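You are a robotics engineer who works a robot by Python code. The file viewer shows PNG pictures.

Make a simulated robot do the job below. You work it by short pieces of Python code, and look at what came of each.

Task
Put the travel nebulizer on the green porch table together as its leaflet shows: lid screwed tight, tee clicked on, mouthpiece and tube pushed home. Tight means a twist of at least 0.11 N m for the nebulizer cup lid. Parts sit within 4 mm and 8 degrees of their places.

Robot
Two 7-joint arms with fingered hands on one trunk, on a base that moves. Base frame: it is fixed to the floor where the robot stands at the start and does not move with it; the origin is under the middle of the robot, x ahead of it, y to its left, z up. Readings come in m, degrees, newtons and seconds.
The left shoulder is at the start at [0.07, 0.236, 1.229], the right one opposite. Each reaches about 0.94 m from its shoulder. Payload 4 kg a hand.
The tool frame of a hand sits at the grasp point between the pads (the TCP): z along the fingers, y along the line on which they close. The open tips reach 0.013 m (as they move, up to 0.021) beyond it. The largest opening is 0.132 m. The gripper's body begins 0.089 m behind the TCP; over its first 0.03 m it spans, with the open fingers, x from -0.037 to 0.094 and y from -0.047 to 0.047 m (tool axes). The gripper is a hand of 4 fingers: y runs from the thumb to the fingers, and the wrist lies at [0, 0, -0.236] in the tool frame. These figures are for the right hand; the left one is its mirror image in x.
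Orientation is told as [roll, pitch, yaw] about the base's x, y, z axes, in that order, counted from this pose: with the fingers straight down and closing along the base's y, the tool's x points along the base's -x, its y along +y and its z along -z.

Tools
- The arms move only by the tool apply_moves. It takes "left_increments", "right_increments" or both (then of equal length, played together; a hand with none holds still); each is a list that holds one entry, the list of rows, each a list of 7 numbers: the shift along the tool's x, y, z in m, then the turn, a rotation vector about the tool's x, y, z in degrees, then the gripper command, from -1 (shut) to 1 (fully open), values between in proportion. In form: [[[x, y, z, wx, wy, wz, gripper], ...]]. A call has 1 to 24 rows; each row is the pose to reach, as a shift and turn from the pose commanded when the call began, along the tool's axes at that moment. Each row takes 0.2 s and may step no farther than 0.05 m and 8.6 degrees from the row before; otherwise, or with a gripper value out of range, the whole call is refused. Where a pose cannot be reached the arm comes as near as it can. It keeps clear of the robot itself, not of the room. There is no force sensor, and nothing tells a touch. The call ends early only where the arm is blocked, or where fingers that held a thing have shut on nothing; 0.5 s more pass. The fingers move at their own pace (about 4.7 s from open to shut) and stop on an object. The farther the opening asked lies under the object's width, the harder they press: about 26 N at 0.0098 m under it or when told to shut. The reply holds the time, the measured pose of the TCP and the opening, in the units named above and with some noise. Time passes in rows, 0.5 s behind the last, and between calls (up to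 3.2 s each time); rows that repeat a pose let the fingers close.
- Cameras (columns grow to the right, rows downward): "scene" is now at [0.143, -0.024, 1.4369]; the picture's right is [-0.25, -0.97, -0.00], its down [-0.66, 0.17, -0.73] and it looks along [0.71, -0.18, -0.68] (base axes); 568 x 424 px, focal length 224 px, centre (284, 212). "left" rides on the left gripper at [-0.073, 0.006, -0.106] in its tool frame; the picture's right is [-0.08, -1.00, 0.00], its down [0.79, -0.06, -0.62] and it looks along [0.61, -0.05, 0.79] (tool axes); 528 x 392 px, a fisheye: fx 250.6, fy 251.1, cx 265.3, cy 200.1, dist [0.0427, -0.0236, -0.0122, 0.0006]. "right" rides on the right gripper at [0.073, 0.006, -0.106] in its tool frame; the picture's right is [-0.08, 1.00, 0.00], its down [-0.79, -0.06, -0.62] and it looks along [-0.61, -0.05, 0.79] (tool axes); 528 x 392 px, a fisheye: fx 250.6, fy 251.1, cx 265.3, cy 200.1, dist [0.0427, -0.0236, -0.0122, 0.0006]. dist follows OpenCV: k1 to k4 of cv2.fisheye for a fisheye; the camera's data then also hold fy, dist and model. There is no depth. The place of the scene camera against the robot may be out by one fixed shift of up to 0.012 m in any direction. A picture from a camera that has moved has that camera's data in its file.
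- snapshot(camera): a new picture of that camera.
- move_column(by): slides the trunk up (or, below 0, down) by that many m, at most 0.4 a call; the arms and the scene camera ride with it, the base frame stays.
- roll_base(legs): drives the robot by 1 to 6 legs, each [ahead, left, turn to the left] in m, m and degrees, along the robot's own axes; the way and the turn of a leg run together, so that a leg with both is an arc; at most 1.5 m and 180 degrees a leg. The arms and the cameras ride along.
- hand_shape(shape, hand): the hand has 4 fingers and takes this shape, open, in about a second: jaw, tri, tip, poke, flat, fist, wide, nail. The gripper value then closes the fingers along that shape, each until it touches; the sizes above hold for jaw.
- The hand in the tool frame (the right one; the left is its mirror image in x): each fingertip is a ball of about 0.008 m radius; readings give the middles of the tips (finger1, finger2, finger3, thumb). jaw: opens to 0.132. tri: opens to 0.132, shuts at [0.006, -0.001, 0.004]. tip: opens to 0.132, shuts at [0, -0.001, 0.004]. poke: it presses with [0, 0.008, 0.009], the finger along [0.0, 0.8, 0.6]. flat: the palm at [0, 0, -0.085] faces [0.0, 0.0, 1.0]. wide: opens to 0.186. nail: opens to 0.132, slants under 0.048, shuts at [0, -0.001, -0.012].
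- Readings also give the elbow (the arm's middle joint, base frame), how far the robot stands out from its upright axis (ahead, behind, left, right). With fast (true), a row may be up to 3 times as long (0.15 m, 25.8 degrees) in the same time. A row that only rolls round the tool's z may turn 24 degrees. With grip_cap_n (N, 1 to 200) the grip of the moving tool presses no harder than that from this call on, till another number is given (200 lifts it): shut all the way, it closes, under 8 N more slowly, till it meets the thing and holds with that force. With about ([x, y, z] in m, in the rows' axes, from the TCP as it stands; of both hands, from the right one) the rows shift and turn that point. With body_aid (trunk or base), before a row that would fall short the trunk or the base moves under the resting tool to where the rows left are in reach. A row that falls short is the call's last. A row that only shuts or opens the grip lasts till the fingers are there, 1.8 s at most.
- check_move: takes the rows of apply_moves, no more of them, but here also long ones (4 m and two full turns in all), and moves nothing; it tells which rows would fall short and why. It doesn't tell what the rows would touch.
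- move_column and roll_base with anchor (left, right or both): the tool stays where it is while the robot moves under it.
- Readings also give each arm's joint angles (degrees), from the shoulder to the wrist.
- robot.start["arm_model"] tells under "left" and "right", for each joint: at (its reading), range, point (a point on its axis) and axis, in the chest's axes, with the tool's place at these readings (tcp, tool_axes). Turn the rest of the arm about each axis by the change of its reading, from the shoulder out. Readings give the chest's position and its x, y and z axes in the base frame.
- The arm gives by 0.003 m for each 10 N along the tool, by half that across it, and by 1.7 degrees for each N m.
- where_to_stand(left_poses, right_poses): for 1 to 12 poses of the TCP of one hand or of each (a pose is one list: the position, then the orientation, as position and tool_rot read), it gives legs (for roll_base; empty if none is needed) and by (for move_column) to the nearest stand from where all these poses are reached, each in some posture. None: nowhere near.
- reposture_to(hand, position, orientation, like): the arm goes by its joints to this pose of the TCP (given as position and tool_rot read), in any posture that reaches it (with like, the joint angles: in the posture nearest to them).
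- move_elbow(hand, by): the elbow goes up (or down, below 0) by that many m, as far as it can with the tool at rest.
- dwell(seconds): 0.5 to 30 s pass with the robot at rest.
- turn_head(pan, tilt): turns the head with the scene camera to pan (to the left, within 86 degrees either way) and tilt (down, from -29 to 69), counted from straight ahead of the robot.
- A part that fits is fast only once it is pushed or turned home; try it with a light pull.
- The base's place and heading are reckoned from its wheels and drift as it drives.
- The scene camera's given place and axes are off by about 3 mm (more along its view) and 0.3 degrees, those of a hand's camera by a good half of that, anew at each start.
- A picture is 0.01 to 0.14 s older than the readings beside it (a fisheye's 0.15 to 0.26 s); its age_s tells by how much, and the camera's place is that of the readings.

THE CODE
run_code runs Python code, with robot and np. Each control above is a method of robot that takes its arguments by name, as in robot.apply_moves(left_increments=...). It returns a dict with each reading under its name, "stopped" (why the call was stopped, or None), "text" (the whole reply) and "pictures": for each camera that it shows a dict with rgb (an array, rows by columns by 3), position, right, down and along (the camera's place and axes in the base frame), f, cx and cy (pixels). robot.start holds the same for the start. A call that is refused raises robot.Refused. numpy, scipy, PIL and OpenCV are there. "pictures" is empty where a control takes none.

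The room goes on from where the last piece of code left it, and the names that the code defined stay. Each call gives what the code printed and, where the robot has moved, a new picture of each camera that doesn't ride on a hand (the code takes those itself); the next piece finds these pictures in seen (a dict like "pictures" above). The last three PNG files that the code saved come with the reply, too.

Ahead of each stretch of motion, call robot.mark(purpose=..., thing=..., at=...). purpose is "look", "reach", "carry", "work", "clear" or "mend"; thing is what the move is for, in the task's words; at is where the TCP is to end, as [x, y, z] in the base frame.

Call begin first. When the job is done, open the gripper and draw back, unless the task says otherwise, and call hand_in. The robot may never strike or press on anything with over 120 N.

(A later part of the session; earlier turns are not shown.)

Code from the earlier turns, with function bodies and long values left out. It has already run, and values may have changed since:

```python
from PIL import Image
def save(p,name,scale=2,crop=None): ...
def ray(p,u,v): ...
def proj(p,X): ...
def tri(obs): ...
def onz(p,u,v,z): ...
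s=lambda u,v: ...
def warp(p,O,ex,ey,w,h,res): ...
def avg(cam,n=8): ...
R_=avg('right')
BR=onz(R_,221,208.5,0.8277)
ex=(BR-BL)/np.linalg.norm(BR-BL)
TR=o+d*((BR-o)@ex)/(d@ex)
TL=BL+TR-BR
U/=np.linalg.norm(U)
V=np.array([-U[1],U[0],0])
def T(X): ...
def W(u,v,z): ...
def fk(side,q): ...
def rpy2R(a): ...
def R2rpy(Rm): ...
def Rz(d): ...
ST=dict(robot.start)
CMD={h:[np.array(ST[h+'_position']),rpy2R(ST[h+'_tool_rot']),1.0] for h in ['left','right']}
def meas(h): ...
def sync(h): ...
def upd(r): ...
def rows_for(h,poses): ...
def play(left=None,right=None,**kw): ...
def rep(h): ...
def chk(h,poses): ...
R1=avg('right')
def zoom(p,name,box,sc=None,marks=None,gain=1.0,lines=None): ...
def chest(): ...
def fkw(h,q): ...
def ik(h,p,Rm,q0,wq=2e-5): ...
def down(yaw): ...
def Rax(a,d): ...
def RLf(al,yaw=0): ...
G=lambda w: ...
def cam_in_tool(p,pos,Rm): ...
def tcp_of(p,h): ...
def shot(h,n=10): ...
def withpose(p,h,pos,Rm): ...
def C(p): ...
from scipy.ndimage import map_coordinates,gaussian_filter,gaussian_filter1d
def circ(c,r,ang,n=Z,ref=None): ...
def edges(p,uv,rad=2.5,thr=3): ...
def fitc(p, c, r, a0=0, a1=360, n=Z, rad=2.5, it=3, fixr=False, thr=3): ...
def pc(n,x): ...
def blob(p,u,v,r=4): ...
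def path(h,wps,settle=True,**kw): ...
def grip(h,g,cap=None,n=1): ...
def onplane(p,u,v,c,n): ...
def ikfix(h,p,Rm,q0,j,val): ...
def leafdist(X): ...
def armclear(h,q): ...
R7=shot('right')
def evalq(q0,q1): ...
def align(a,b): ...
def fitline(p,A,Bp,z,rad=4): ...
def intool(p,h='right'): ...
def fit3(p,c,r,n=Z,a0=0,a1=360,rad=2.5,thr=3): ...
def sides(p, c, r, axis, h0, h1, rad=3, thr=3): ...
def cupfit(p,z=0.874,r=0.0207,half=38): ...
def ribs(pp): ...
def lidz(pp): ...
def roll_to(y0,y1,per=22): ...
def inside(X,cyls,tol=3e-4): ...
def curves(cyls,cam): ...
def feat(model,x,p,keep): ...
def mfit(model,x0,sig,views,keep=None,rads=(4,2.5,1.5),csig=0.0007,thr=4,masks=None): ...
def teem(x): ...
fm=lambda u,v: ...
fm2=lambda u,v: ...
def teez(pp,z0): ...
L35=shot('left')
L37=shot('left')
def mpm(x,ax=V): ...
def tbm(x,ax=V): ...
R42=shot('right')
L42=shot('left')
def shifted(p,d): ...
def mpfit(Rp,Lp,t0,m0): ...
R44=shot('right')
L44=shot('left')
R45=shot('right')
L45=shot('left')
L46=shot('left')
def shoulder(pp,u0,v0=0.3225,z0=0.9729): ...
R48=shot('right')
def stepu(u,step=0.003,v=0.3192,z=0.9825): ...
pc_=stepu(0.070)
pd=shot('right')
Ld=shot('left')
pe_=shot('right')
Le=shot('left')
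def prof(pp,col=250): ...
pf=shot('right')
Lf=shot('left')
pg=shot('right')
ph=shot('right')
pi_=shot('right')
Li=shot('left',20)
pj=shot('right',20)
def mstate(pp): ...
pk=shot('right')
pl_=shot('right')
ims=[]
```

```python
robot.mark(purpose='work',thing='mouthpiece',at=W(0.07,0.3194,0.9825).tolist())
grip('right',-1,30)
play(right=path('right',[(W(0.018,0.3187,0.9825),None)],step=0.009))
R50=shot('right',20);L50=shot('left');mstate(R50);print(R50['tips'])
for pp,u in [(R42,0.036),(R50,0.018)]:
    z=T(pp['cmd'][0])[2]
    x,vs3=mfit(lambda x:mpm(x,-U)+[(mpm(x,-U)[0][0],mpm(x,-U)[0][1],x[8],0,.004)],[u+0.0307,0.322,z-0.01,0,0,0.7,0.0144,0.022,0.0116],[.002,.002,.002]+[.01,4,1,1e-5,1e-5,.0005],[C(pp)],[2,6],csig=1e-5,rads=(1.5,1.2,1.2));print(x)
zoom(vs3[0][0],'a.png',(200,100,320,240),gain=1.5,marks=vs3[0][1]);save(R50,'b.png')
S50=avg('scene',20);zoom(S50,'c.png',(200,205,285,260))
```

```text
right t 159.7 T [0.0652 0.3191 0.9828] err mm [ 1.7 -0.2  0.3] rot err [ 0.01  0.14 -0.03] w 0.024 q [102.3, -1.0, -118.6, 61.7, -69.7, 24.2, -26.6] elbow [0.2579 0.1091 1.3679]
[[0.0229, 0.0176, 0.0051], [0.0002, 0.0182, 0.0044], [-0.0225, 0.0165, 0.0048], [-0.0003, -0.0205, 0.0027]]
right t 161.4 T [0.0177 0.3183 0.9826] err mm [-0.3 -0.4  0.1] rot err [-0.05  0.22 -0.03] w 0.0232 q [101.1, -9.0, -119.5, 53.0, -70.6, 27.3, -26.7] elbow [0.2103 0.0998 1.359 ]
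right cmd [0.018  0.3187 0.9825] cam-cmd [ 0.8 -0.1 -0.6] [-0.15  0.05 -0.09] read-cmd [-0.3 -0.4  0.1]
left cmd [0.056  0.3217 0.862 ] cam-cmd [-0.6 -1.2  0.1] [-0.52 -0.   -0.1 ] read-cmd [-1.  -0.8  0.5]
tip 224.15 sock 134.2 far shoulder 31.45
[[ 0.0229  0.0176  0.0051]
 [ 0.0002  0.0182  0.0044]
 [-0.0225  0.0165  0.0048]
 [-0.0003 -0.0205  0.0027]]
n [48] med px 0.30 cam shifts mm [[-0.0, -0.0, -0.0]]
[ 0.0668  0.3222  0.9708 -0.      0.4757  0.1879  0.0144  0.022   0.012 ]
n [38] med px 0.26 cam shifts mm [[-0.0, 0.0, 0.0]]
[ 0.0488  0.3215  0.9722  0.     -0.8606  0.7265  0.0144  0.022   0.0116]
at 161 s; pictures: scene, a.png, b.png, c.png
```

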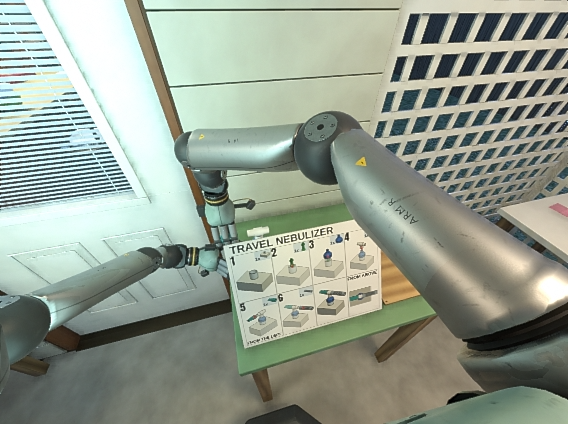

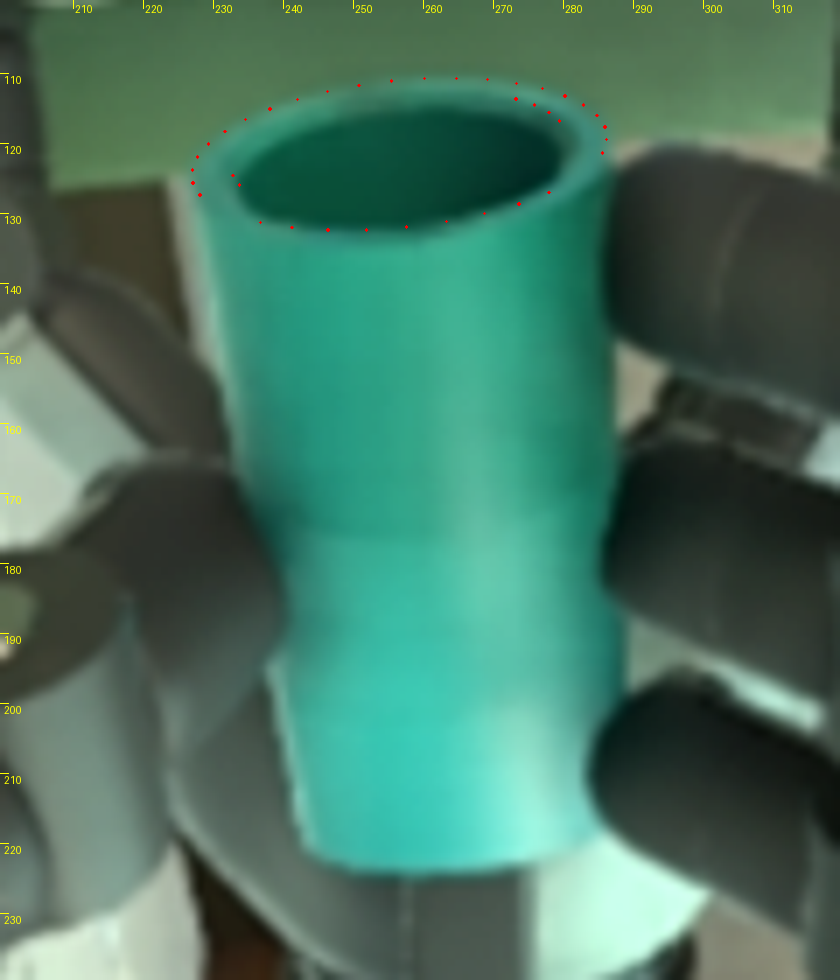

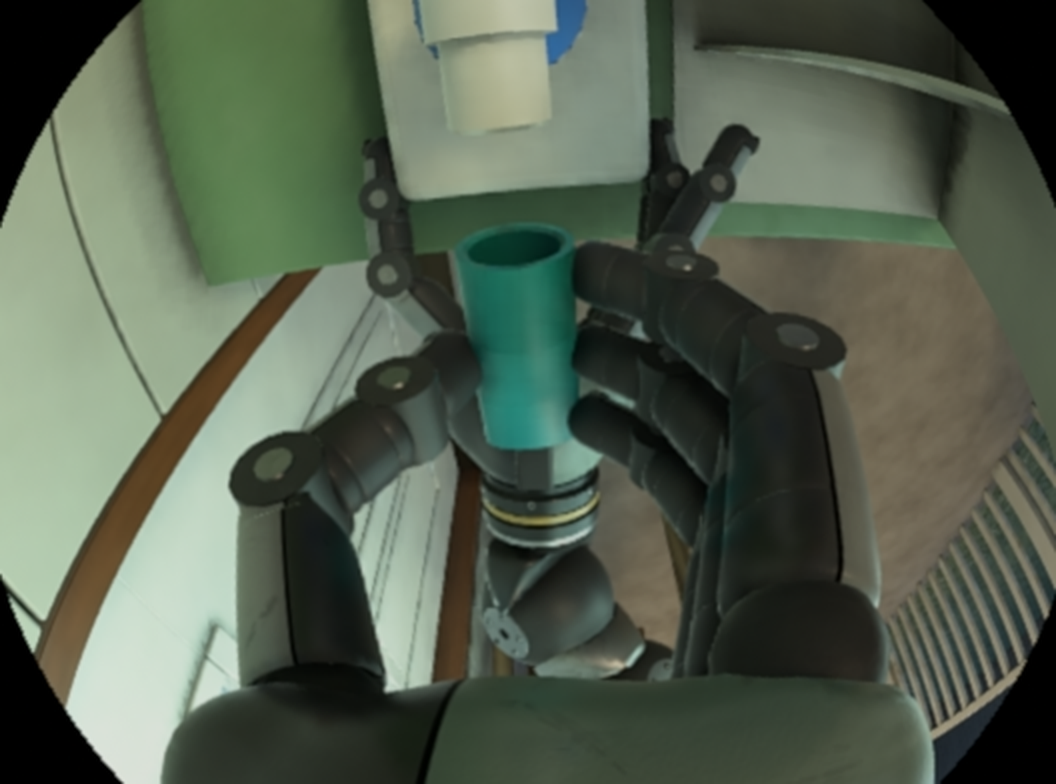

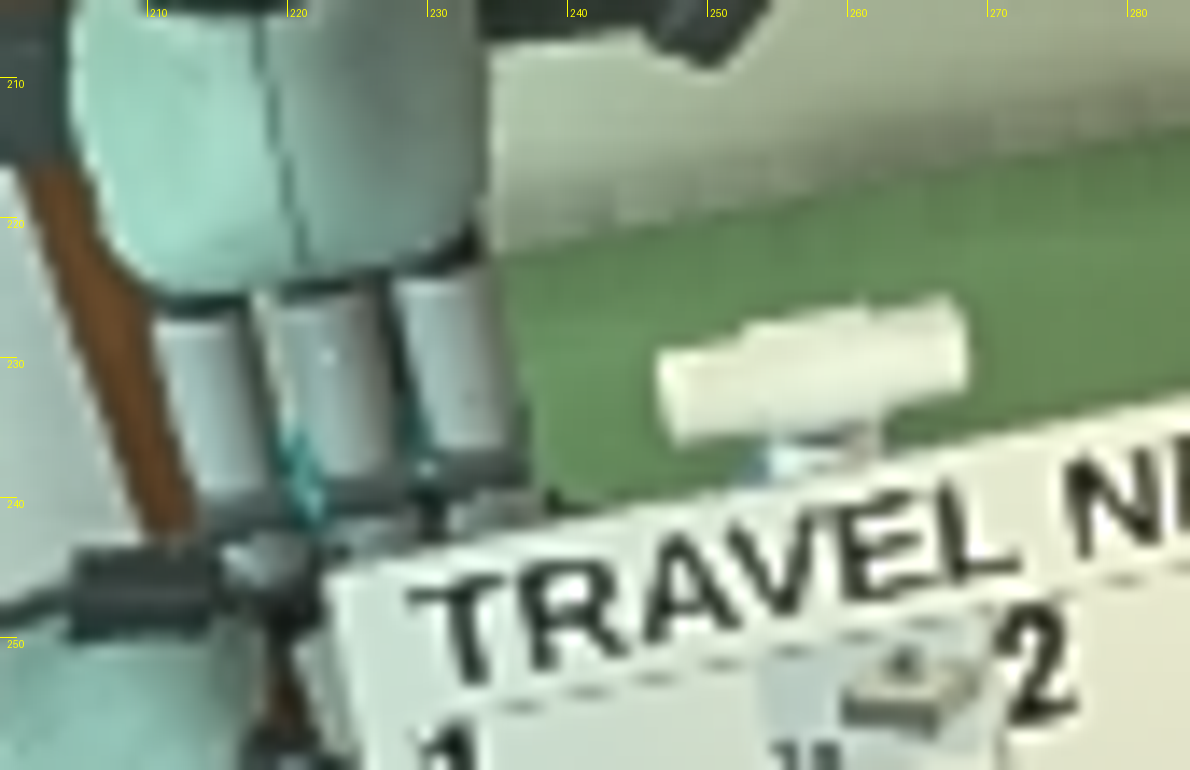

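```python
p0,Rc,_=CMD['right'];sock_t=Rc.T@(W(0.0488,0.3215,0.9726)-p0);Rm_=Rax(V,1.6)@Rc
def at(u): return W(u,0.322+(u-0.08)*0.014,0.9726)-Rm_@sock_t
play(right=path('right',[(at(0.0775),Rm_)],step=0.007))
R51=shot('right');L51=shot('left')
mpfit(R51,L51,[0.1155,0.3224,0.9728],[0.0775,0.322,0.9726])
```

```text
right t 162.9 T [0.0474 0.3198 0.9837] err mm [0.4 0.7 0.3] rot err [ 0.19 -0.08  0.06] w 0.0232 q [101.7, -1.9, -117.3, 60.7, -69.2, 23.9, -26.2] elbow [0.252  0.1068 1.3634]
right cmd [0.047  0.3192 0.9834] cam-cmd [ 1.2  0.3 -0.1] [ 0.21  0.03 -0.01] read-cmd [0.4 0.7 0.3]
left cmd [0.056  0.3217 0.862 ] cam-cmd [-0.5 -1.2  0.1] [-0.52  0.04 -0.09] read-cmd [-0.9 -0.8  0.5]
n [70] med px 0.18 cam shifts mm [[-0.0, -0.0, 0.0]]
[ 0.1172  0.3229  0.9724 -0.      0.0002  0.8516]
n [26, 31] med px 0.34 cam shifts mm [[0.0, -0.0, -0.0], [-0.0, 0.0, 0.0]]
[ 0.0783  0.3222  0.9734 -0.     -0.0451 -0.2781  0.0145  0.022 ]
spigot end [0.0825 0.3224 0.9724]
at 163 s; pictures: scene, a.png, b.png
```

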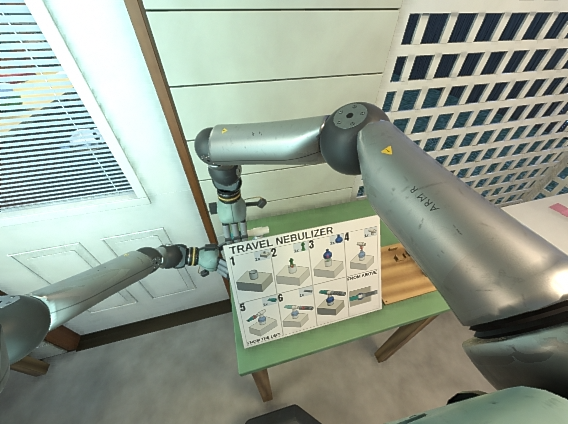

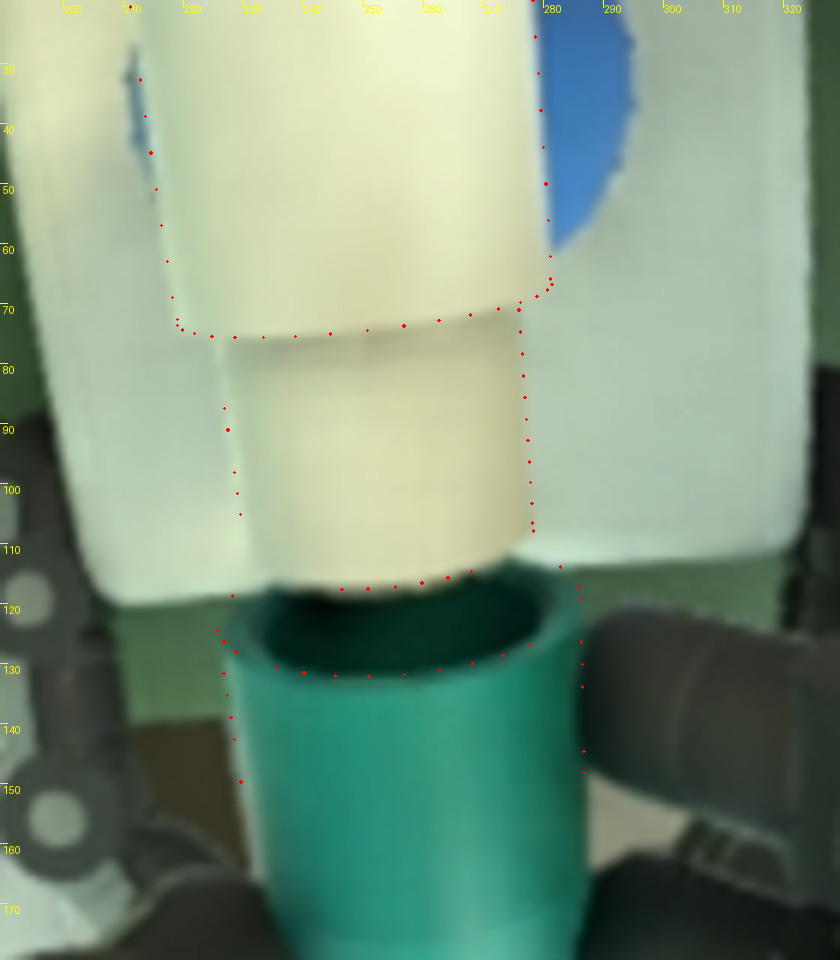

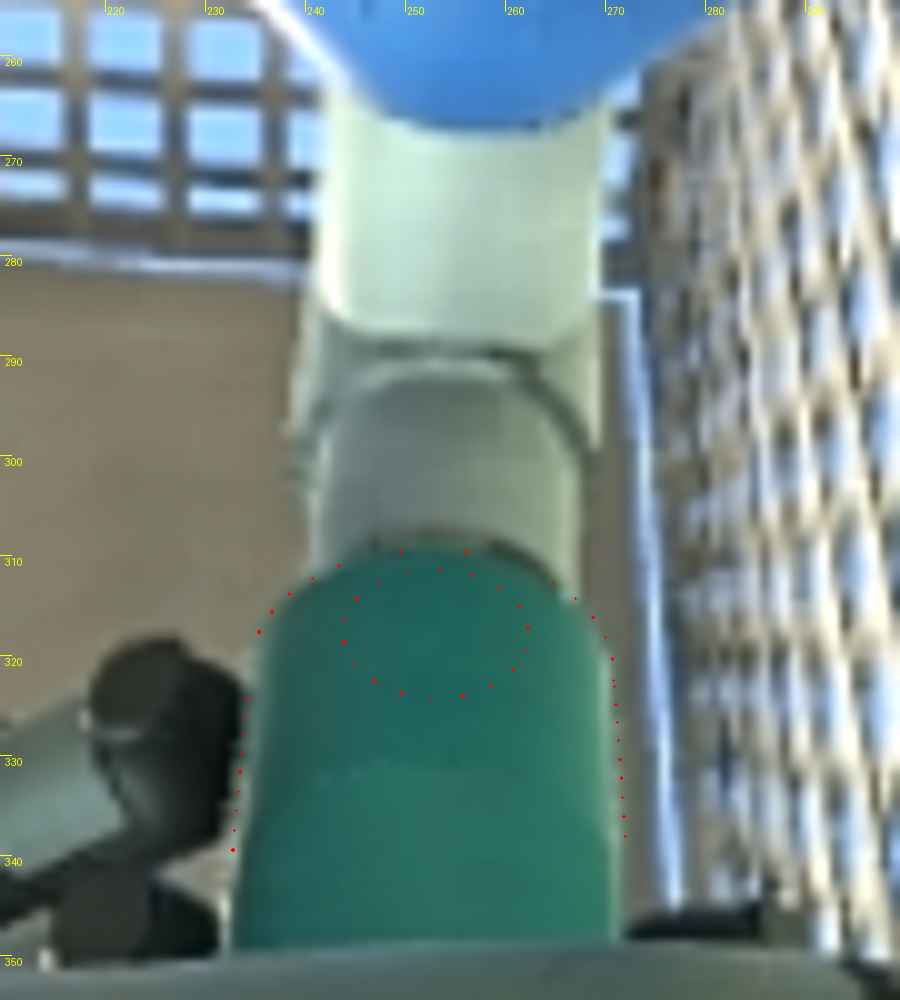

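```python
us=[0.080,0.084,0.089,0.094,0.098,0.101,0.1035,0.106,0.108,0.1095,0.1105,0.1112,0.1116,0.1118]
play(right=[(at(u),Rm_,-1) for u in us])
R52=shot('right');L52=shot('left');mstate(R52);print(shoulder(R52,0.110),R52['tips'],T(fkw('right',ST['right_joint angles'])[0]),T(ST['chest position']))
for pp in (L45,Ld,L52): print(pp['rgb'][284:296,250:258].mean(1)[:,0].round(),pp['rgb'][298:316,250:258].mean(1)[:,1].round())
zoom(R52,'a.png',(180,0,340,240),gain=1.3);save(L52,'b.png')
```

```text
right t 165.9 T [0.0738 0.3198 0.9854] err mm [-7.5  0.1  2. ] rot err [0.64 0.17 0.56] w 0.0234 q [103.0, 3.1, -118.1, 66.1, -67.2, 23.4, -26.3] elbow [0.2817 0.1103 1.3709]
right cmd [0.0813 0.3196 0.9834] cam-cmd [-5.9 -0.9  2.4] [0.38 0.69 0.54] read-cmd [-7.5  0.1  2. ]
left cmd [0.056  0.3217 0.862 ] cam-cmd [-0.4 -0.5  1.5] [-0.39 -0.11 -0.3 ] read-cmd [-0.3 -2.1  2.3]
tip 225.6 sock 135.15 far shoulder 60.05
0.11085 [[ 0.0229  0.0176  0.0051]
 [ 0.0002  0.0182  0.0044]
 [-0.0227  0.0172  0.0038]
 [-0.0003 -0.0205  0.0027]] [0.0721 0.315  0.9868] [ 0.0517 -0.2999  1.3089]
[121. 121. 120. 123.  99.  52.  18.  19.  20.  20.  21.  22.] [63. 63. 63. 64. 65. 66. 67. 68. 70. 75. 80. 80. 81. 81. 82. 82. 82. 82.]
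[117. 118. 116. 114.  72.  27.  20.  22.  22.  22.  23.  23.] [63. 63. 64. 64. 65. 66. 66. 66. 72. 79. 80. 81. 82. 82. 83. 83. 83. 83.]
[109. 111.  96.  48.  22.  20.  20.  21.  20.  22.  22.  22.] [61. 62. 62. 62. 63. 63. 65. 70. 74. 76. 78. 79. 80. 80. 82. 82. 82. 81.]
at 166 s; pictures: scene, a.png, b.png
```

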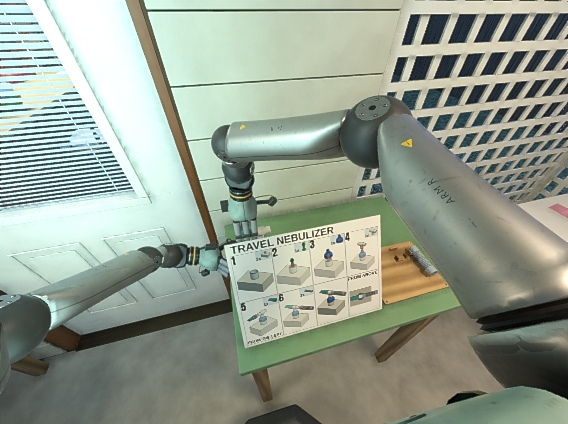

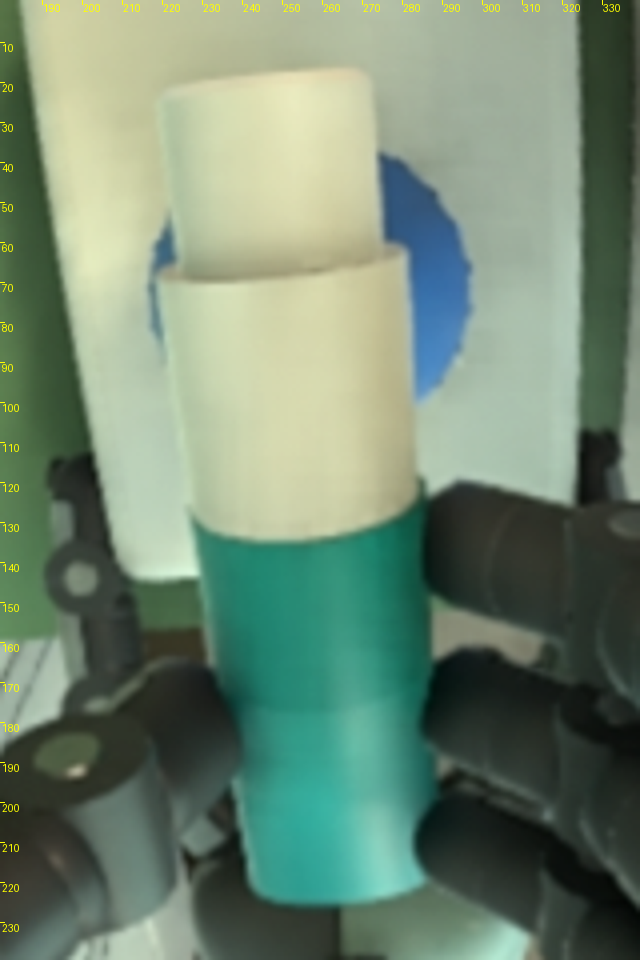

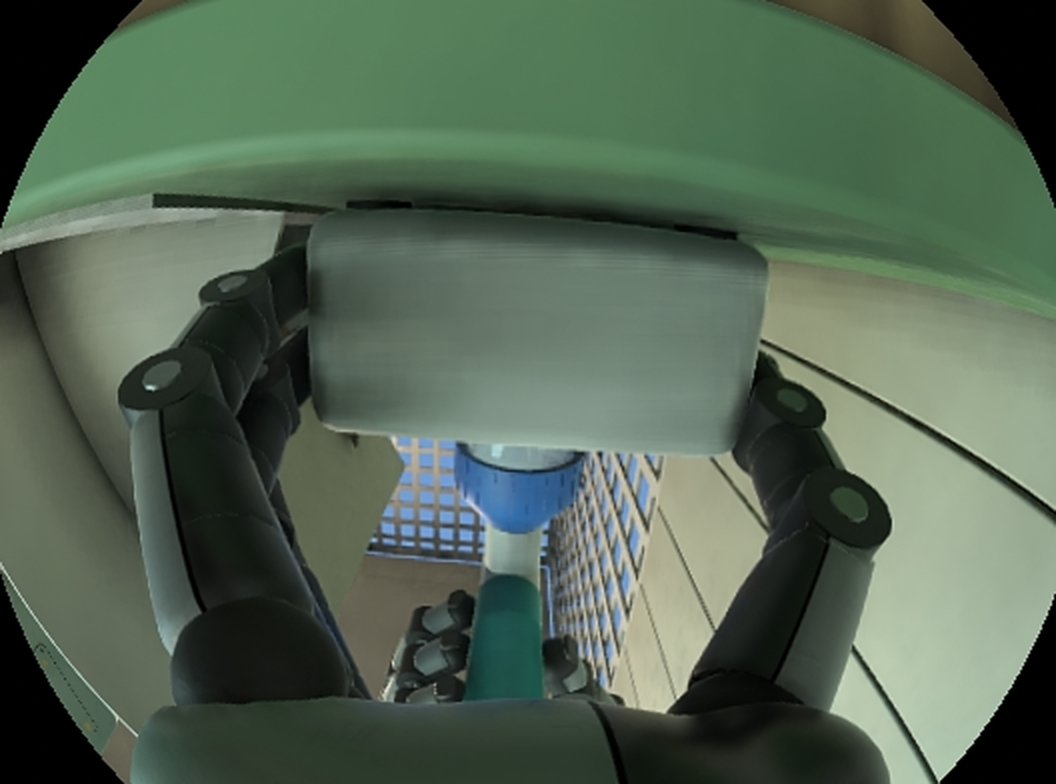

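```python
Lp=CMD['left'][0].copy();RLc=CMD['left'][1]
us=[0.1118,0.1118,0.113,0.115,0.1165,0.118,0.119,0.1195]
dz=[0.002,0.004,0.005,0.006,0.0065,0.007,0.007,0.007]
play(right=[(at(u),Rm_,-1) for u in us],left=[(Lp-[0,0,d],RLc,-1) for d in dz])
R53=shot('right');L53=shot('left');mstate(R53);print(shoulder(R53,0.118),R53['tips'],L53['tips'],T(ST['chest position']))
for pp in (Ld,L52,L53): print(pp['rgb'][284:296,250:258].mean(1)[:,0].round(),pp['rgb'][298:316,250:258].mean(1)[:,1].round())
zoom(R53,'a.png',(180,0,340,240),gain=1.3);save(L53,'b.png')
```

```text
left t 167.6 T [0.056  0.3219 0.8606] err mm [0.  0.2 5.6] rot err [-0.56 -0.11 -0.28] w 0.1025 q [62.8, 23.7, -102.1, 50.9, -9.7, 52.7, -39.4] elbow [-0.2916  0.0554  1.1545]
right t 167.6 T [0.0768 0.3195 0.9866] err mm [-12.2  -0.3   3.2] rot err [1.09 0.41 0.56] w 0.0223 q [103.0, 4.0, -118.0, 66.7, -66.8, 23.3, -26.7] elbow [0.2891 0.1096 1.374 ]
right cmd [0.089  0.3198 0.9834] cam-cmd [-11.   -1.2   2.7] [0.35 1.06 0.68] read-cmd [-12.2  -0.3   3.2]
left cmd [0.056  0.3217 0.855 ] cam-cmd [-1.2 -1.   6. ] [-0.26 -0.44 -0.29] read-cmd [0.  0.2 5.6]
tip 228.2 sock 140.25 far shoulder 69.65
0.11425 [[ 0.0229  0.0176  0.0051]
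 [-0.0005  0.0176  0.0047]
 [-0.0237  0.0151  0.0042]
 [ 0.0002 -0.0198  0.0025]] [[-0.0227  0.0603  0.0043]
 [ 0.0005  0.0602  0.005 ]
 [ 0.0228  0.0885 -0.001 ]
 [ 0.0003 -0.0613  0.0042]] [ 0.05   -0.2991  1.3087]
[117. 118. 116. 114.  72.  27.  20.  22.  22.  22.  23.  23.] [63. 63. 64. 64. 65. 66. 66. 66. 72. 79. 80. 81. 82. 82. 83. 83. 83. 83.]
[109. 111.  96.  48.  22.  20.  20.  21.  20.  22.  22.  22.] [61. 62. 62. 62. 63. 63. 65. 70. 74. 76. 78. 79. 80. 80. 82. 82. 82. 81.]
[120. 120. 118. 120.  79.  32.  19.  22.  21.  21.  22.  23.] [62. 63. 63. 63. 64. 65. 66. 65. 70. 76. 79. 80. 80. 81. 82. 82. 82. 82.]
at 168 s; pictures: scene, a.png, b.png
```

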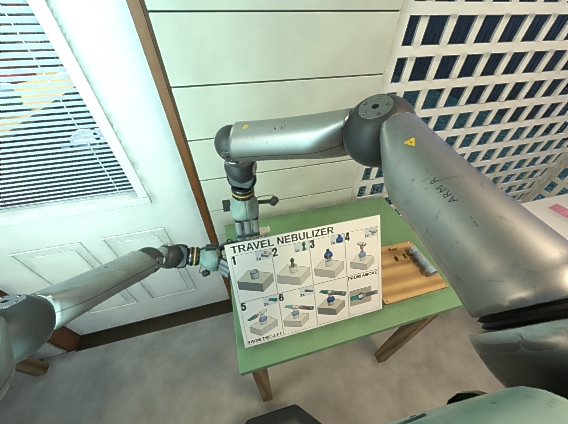

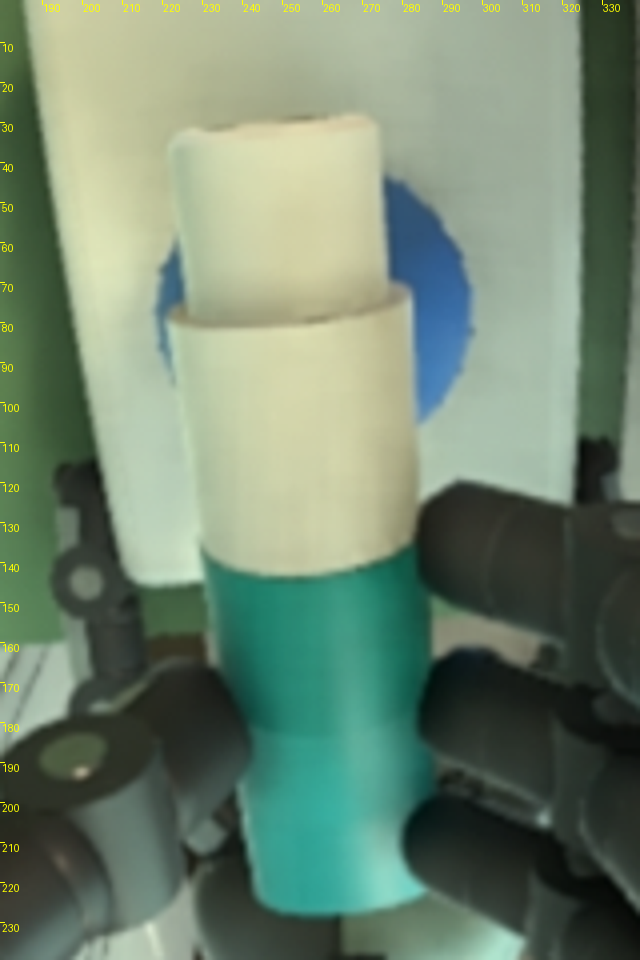

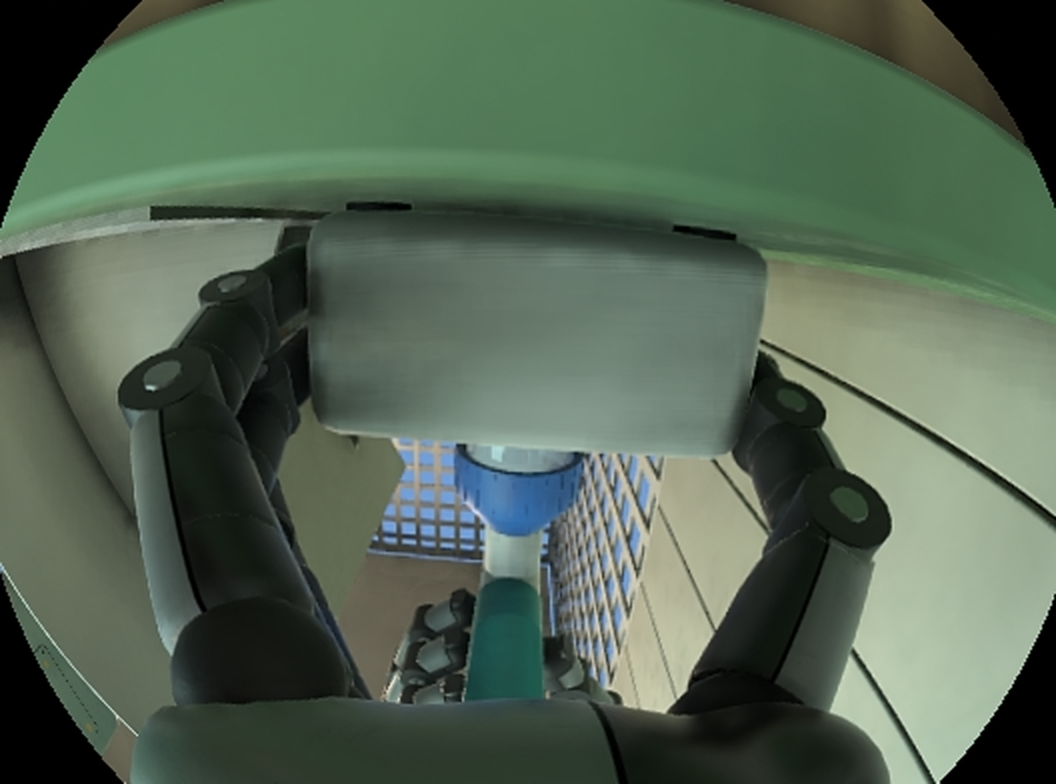

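```python
play(right=path('right',[(W(0.0700,0.3195,0.9855),None)],step=0.003))
R54=shot('right');L54=shot('left');mstate(R54);print(shoulder(R54,0.097),R54['tips'])
for pp in (Le,L53,L54): print(pp['rgb'][284:296,250:258].mean(1)[:,0].round(),pp['rgb'][298:316,250:258].mean(1)[:,1].round())
zoom(R54,'a.png',(180,0,340,240),gain=1.3)
```

```text
right t 169.5 T [0.0715 0.3192 0.9853] err mm [ 1.5 -0.3 -0.2] rot err [-0.01  0.01  0.07] w 0.0222 q [102.8, 1.4, -118.4, 64.0, -68.2, 24.1, -26.5] elbow [0.2713 0.1077 1.3699]
right cmd [0.07   0.3195 0.9855] cam-cmd [ 4.1 -0.  -0.7] [-0.05  0.01  0.07] read-cmd [ 1.5 -0.3 -0.2]
left cmd [0.056  0.3217 0.855 ] cam-cmd [-0.7 -0.4  6.2] [-0.27 -0.32 -0.3 ] read-cmd [0.2 0.3 5.5]
tip 226.55 sock 140.0 far shoulder 65.5
0.09615 [[ 0.0229  0.0176  0.0051]
 [-0.0005  0.0176  0.0047]
 [-0.0237  0.0151  0.0042]
 [ 0.0002 -0.0198  0.0025]]
[119. 115. 114. 112. 104.  76.  35.  21.  21.  21.  21.  23.] [62. 63. 64. 64. 65. 66. 67. 68. 68. 71. 78. 82. 82. 82. 83. 83. 83. 83.]
[120. 120. 118. 120.  79.  32.  19.  22.  21.  21.  22.  23.] [62. 63. 63. 63. 64. 65. 66. 65. 70. 76. 79. 80. 80. 81. 82. 82. 82. 82.]
[124. 119. 114. 113.  94.  68.  44.  22.  21.  22.  22.  23.] [62. 63. 63. 64. 65. 66. 68. 69. 70. 74. 80. 82. 82. 81. 83. 83. 83. 83.]
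at 170 s; pictures: scene, a.png
```

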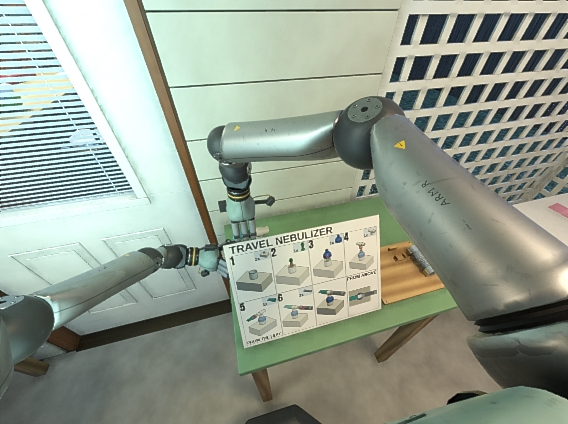

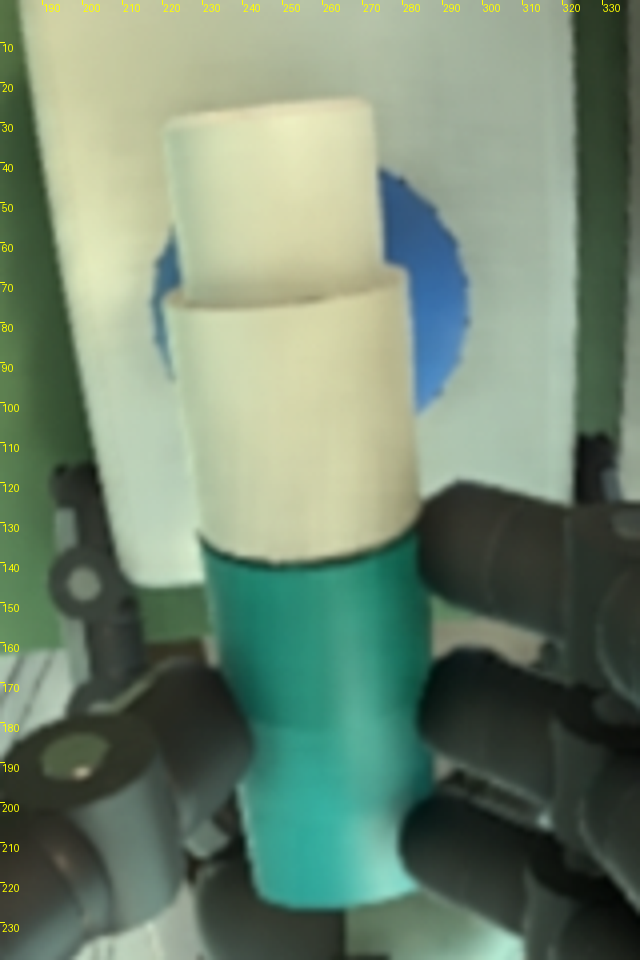

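```python
play(right=path('right',[(W(0.0685,0.3195,0.9855),None)],step=0.0005))
R55=shot('right');L55=shot('left');mstate(R55);print(shoulder(R55,0.096),R55['tips'])
for pp in (L53,L54,L55): print(pp['rgb'][284:296,250:258].mean(1)[:,0].round(),pp['rgb'][298:316,250:258].mean(1)[:,1].round())
zoom(R55,'a.png',(180,0,340,240),gain=1.3)
```

```text
right t 170.6 T [0.0702 0.3193 0.9859] err mm [ 1.7 -0.2  0.4] rot err [-0.09 -0.05  0.07] w 0.0219 q [102.7, 1.2, -118.4, 63.9, -68.2, 24.1, -26.4] elbow [0.2712 0.1052 1.3717]
right cmd [0.0685 0.3195 0.9855] cam-cmd [ 2.9 -0.8 -0.1] [-0.02 -0.   -0.01] read-cmd [ 1.7 -0.2  0.4]
left cmd [0.056  0.3217 0.855 ] cam-cmd [-0.7 -0.4  6.2] [-0.27 -0.31 -0.29] read-cmd [0.2 0.3 5.5]
tip 225.65 sock 139.95 far shoulder 59.75
0.0976 [[ 0.0229  0.0176  0.0051]
 [-0.0005  0.0176  0.0047]
 [-0.0237  0.0151  0.0042]
 [ 0.0002 -0.0198  0.0025]]
[120. 120. 118. 120.  79.  32.  19.  22.  21.  21.  22.  23.] [62. 63. 63. 63. 64. 65. 66. 65. 70. 76. 79. 80. 80. 81. 82. 82. 82. 82.]
[124. 119. 114. 113.  94.  68.  44.  22.  21.  22.  22.  23.] [62. 63. 63. 64. 65. 66. 68. 69. 70. 74. 80. 82. 82. 81. 83. 83. 83. 83.]
[126. 122. 118. 116.  96.  72.  63.  68.  35.  24.  23.  24.] [63. 64. 63. 63. 65. 65. 66. 67. 67. 68. 70. 73. 79. 80. 81. 81. 81. 81.]
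at 171 s; pictures: scene, a.png
```

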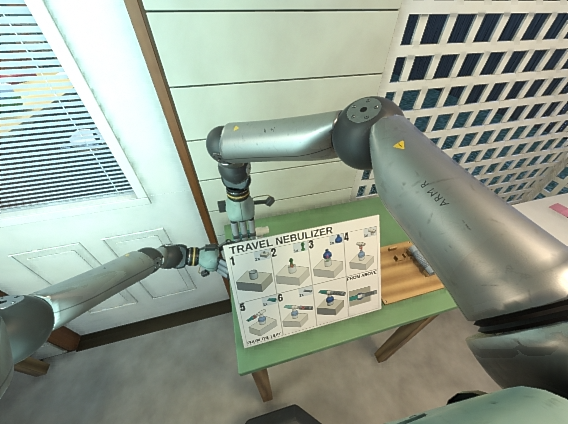

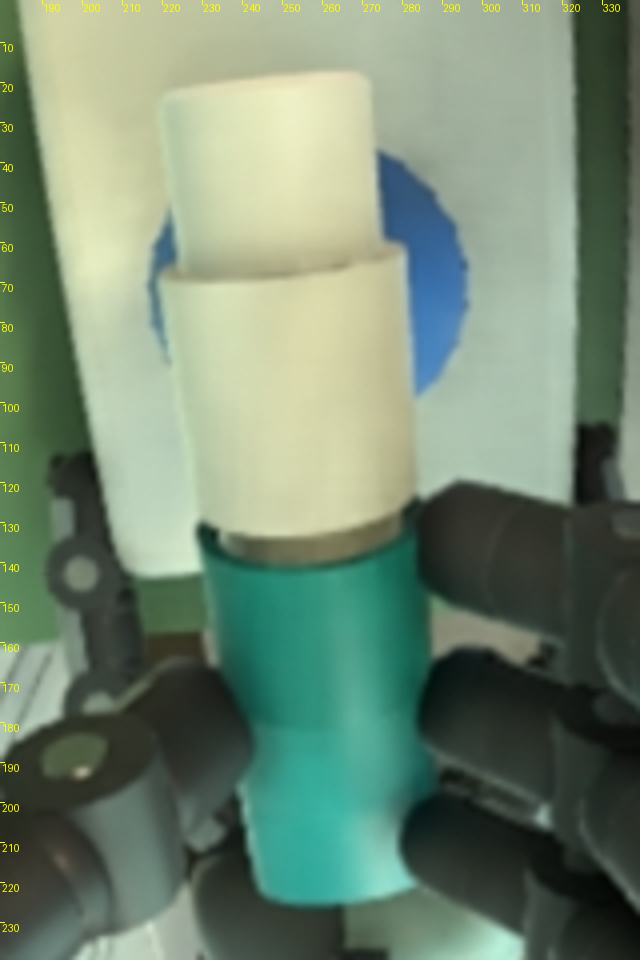

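```python
def e1(x,o,sg):
    d=sg*gaussian_filter1d(np.interp(np.arange(0,len(x)-1,.05),np.arange(len(x)),x),12,order=1);return round(o+d.argmax()*.05,2)
for n,pp in dict(L35=L35,L37=L37,L42=L42,L44=L44,L45=L45,L46=L46,Ld=Ld,Le=Le,Lf=Lf,L50=L50,L52=L52,L53=L53,L54=L54,L55=L55).items():
    a=pp['rgb'].astype(float)
    print(n,'lid edge',e1(a[230:242,256:266,1].mean(1),230,-1),'lid sh',e1(a[262:274,252:260,0].mean(1),262,1),'stem top',e1(a[283:293,245:248,0].mean(1),283,-1),e1(a[283:293,250:258,0].mean(1),283,-1),'stem sides',e1(a[283:286,262:275,1].mean(0),262,-1))
teez(L37,0.978);teez(L50,0.978)
TLp=W(0.016,0.199,1.094);BLp=W(0.016,0.052,0.829);ey=(BLp-TLp)/np.linalg.norm(BLp-TLp)
Image.fromarray(warp(R_,TL,ex,-(TR-BR)/np.linalg.norm(TR-BR),0.42,0.31,0.0003)[100:]).save('a.png')
Image.fromarray(warp(R1,TLp+0.2*U,U,ey,0.24,0.31,0.0003)).save('b.png')
Image.fromarray(warp(C(R7),TLp+0.1*U,U,ey,0.34,0.31,0.0003)).save('c.png')
```

```text
L35 lid edge 235.45 lid sh 267.75 stem top 287.85 288.35 stem sides 269.55
L37 lid edge 235.5 lid sh 267.8 stem top 288.2 288.55 stem sides 268.95
L42 lid edge 235.45 lid sh 267.7 stem top 287.85 288.2 stem sides 273.3
L44 lid edge 235.45 lid sh 267.75 stem top 287.8 288.3 stem sides 273.3
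L45 lid edge 235.45 lid sh 267.7 stem top 288.0 288.65 stem sides 273.3
L46 lid edge 235.5 lid sh 267.8 stem top 287.95 290.25 stem sides 273.3
Ld lid edge 235.3 lid sh 267.35 stem top 287.7 288.05 stem sides 269.55
Le lid edge 235.5 lid sh 267.8 stem top 287.95 289.3 stem sides 273.3
Lf lid edge 235.45 lid sh 267.7 stem top 287.85 291.25 stem sides 273.3
L50 lid edge 235.45 lid sh 267.7 stem top 287.8 288.25 stem sides 273.3
L52 lid edge 234.2 lid sh 266.25 stem top 285.55 286.6 stem sides 269.65
L53 lid edge 235.5 lid sh 267.6 stem top 287.6 288.15 stem sides 269.65
L54 lid edge 235.6 lid sh 267.7 stem top 287.75 288.9 stem sides 269.6
L55 lid edge 235.55 lid sh 267.7 stem top 287.75 288.2 stem sides 269.65
spigot [0.081  0.3207 0.9782] r 0.0075 sd 0.0001 n 48
spigot [0.081  0.3209 0.9781] r 0.0076 sd 0.0001 n 48
at 171 s; pictures: a.png, b.png, c.png
```

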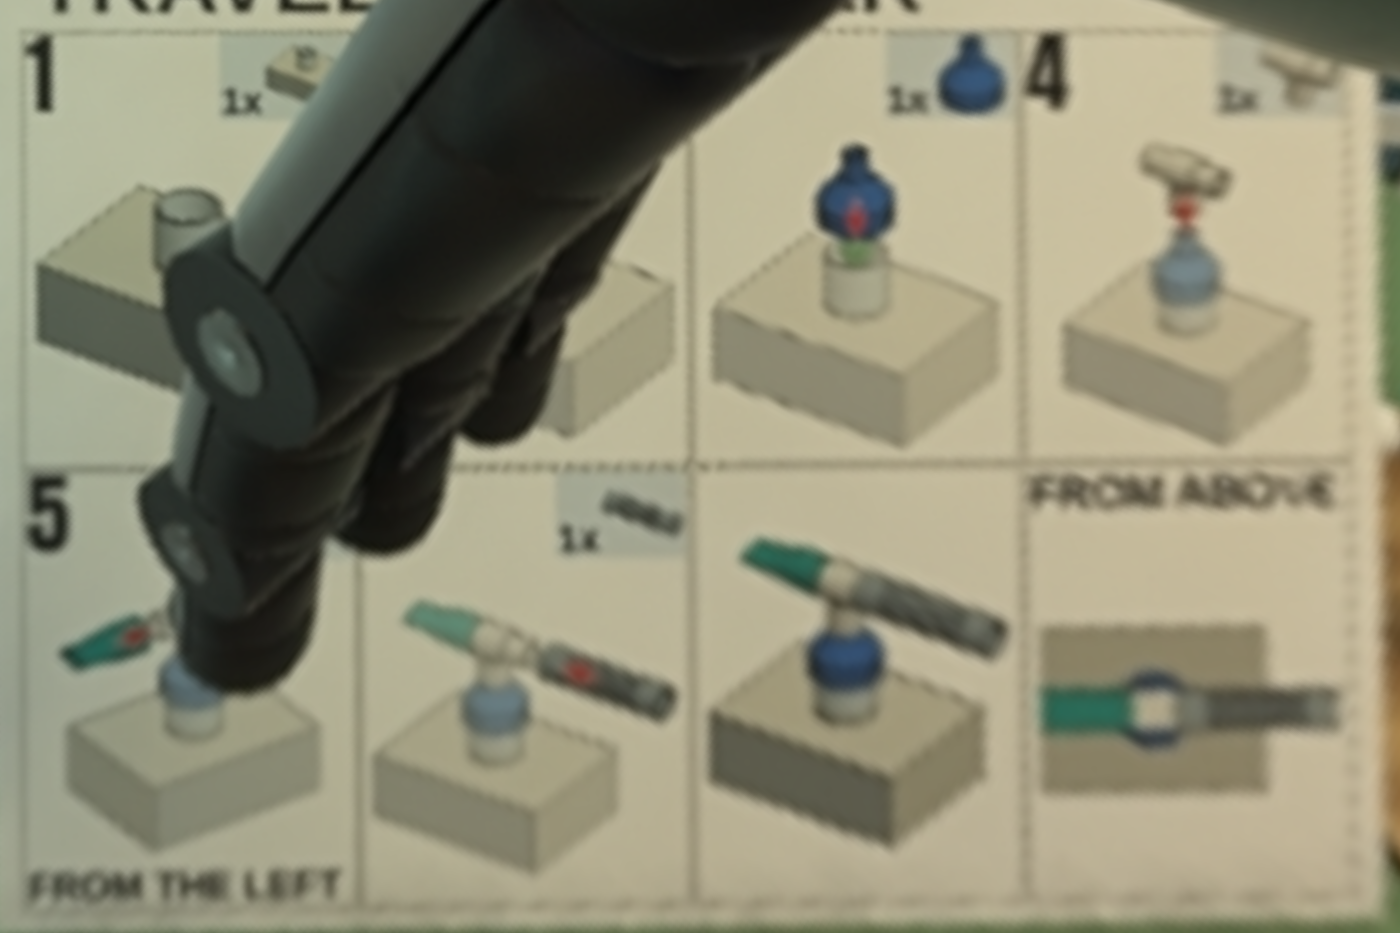

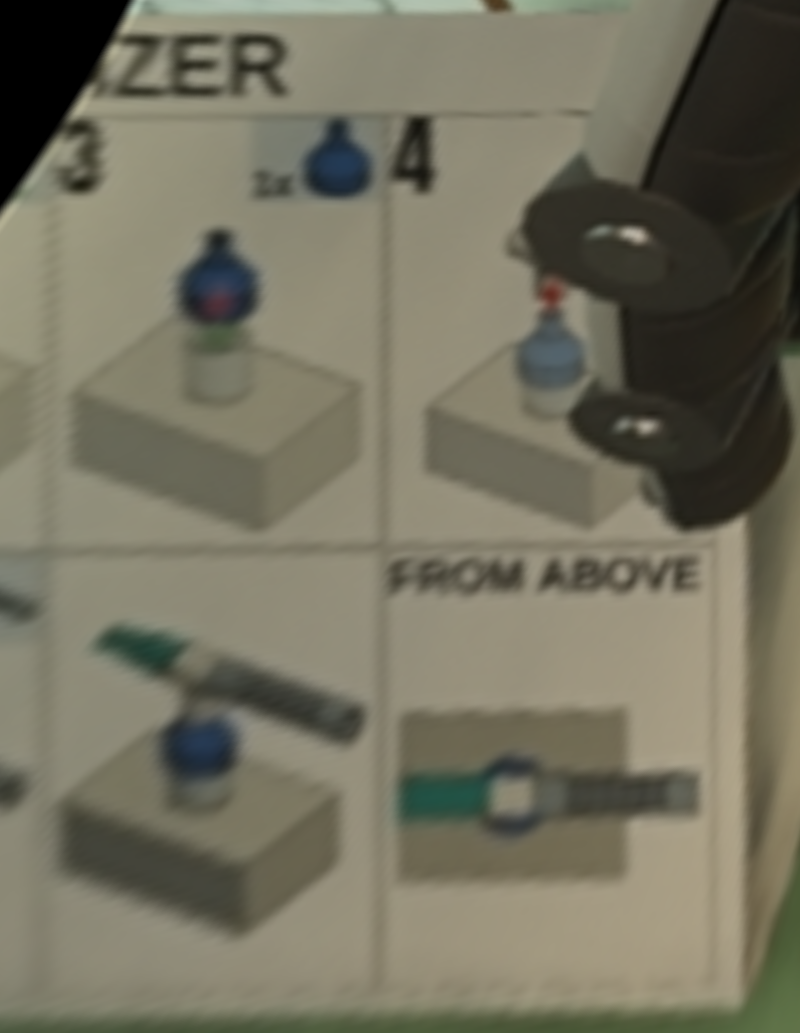

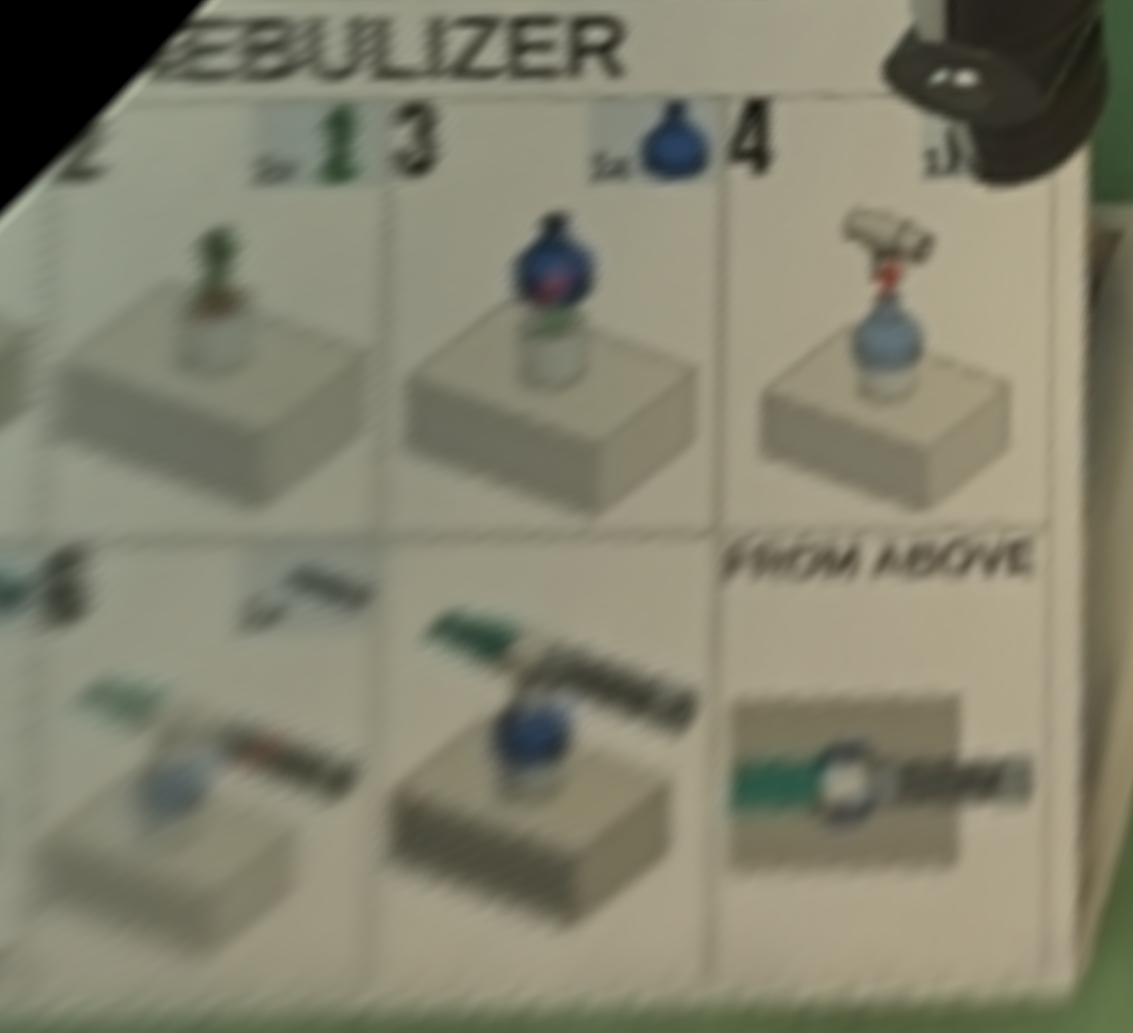

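```python
play(right=path('right',[(W(0.0825,0.3196,0.9855),None)],step=0.003),left=path('left',[(Lp-[0,0,0.004],None)],step=0.001))
play(right=path('right',[(W(0.0745,0.3195,0.9855),None)],step=0.002))
grip('right',G(0.042))
R56=shot('right',20);L56=shot('left',20);mstate(R56);print(shoulder(R56,0.099))
for pp in (Le,Li,L53,L54,L56): print(pp['rgb'][284:296,250:258].mean(1)[:,0].round(),pp['rgb'][298:316,250:258].mean(1)[:,1].round())
zoom(R56,'a.png',(180,0,340,240),gain=1.3);zoom(L56,'b.png',(200,255,310,360),gain=1.3)
```

```text
left t 172.1 T [0.056  0.3219 0.8607] err mm [0.  0.2 2.7] rot err [-0.5  -0.02 -0.18] w 0.1025 q [62.9, 24.0, -102.1, 51.4, -9.8, 52.5, -39.4] elbow [-0.2926  0.0576  1.1528]
right t 172.1 T [0.0749 0.3199 0.9862] err mm [-7.6  0.3  0.7] rot err [0.53 0.46 0.47] w 0.0219 q [103.0, 3.3, -117.9, 65.8, -67.6, 23.6, -26.7] elbow [0.2844 0.1061 1.3737]
right t 173.6 T [0.0737 0.3196 0.9861] err mm [-0.8  0.1  0.6] rot err [0.07 0.08 0.17] w 0.0219 q [102.8, 2.1, -118.2, 64.6, -68.2, 23.8, -26.6] elbow [0.2782 0.1072 1.372 ]
right t 175.4 T [0.0738 0.3193 0.9861] err mm [-0.7 -0.2  0.6] rot err [-0.01  0.01  0.07] w 0.0417 q [102.8, 2.0, -118.2, 64.6, -68.3, 23.9, -26.6] elbow [0.2746 0.1099 1.3729]
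[[0.023, 0.0295, 0.0059], [-0.0003, 0.0283, 0.0063], [-0.023, 0.0285, 0.0049], [0.0, -0.0308, 0.0026]]
right cmd [0.0745 0.3195 0.9855] cam-cmd [ 2.6 -1.2  0.8] [-0.08  0.04  0.1 ] read-cmd [-0.7 -0.2  0.6]
left cmd [0.056  0.3217 0.858 ] cam-cmd [ 0.2 -0.4  4.4] [-0.36 -0.27 -0.24] read-cmd [0.2 0.2 2.7]
tip 226.5 sock 140.15 far shoulder 67.45
0.1
[119. 115. 114. 112. 104.  76.  35.  21.  21.  21.  21.  23.] [62. 63. 64. 64. 65. 66. 67. 68. 68. 71. 78. 82. 82. 82. 83. 83. 83. 83.]
[120. 116. 116. 114. 108.  81.  36.  22.  22.  22.  22.  23.] [60. 61. 61. 62. 64. 64. 66. 67. 70. 77. 82. 82. 82. 83. 83. 84. 84. 83.]
[120. 120. 118. 120.  79.  32.  19.  22.  21.  21.  22.  23.] [62. 63. 63. 63. 64. 65. 66. 65. 70. 76. 79. 80. 80. 81. 82. 82. 82. 82.]
[124. 119. 114. 113.  94.  68.  44.  22.  21.  22.  22.  23.] [62. 63. 63. 64. 65. 66. 68. 69. 70. 74. 80. 82. 82. 81. 83. 83. 83. 83.]
[126. 122. 122. 123. 102.  64.  31.  23.  22.  23.  24.  25.] [63. 64. 65. 66. 66. 67. 68. 68. 73. 79. 82. 82. 82. 82. 84. 84. 84. 84.]
at 175 s; pictures: scene, a.png, b.png
```

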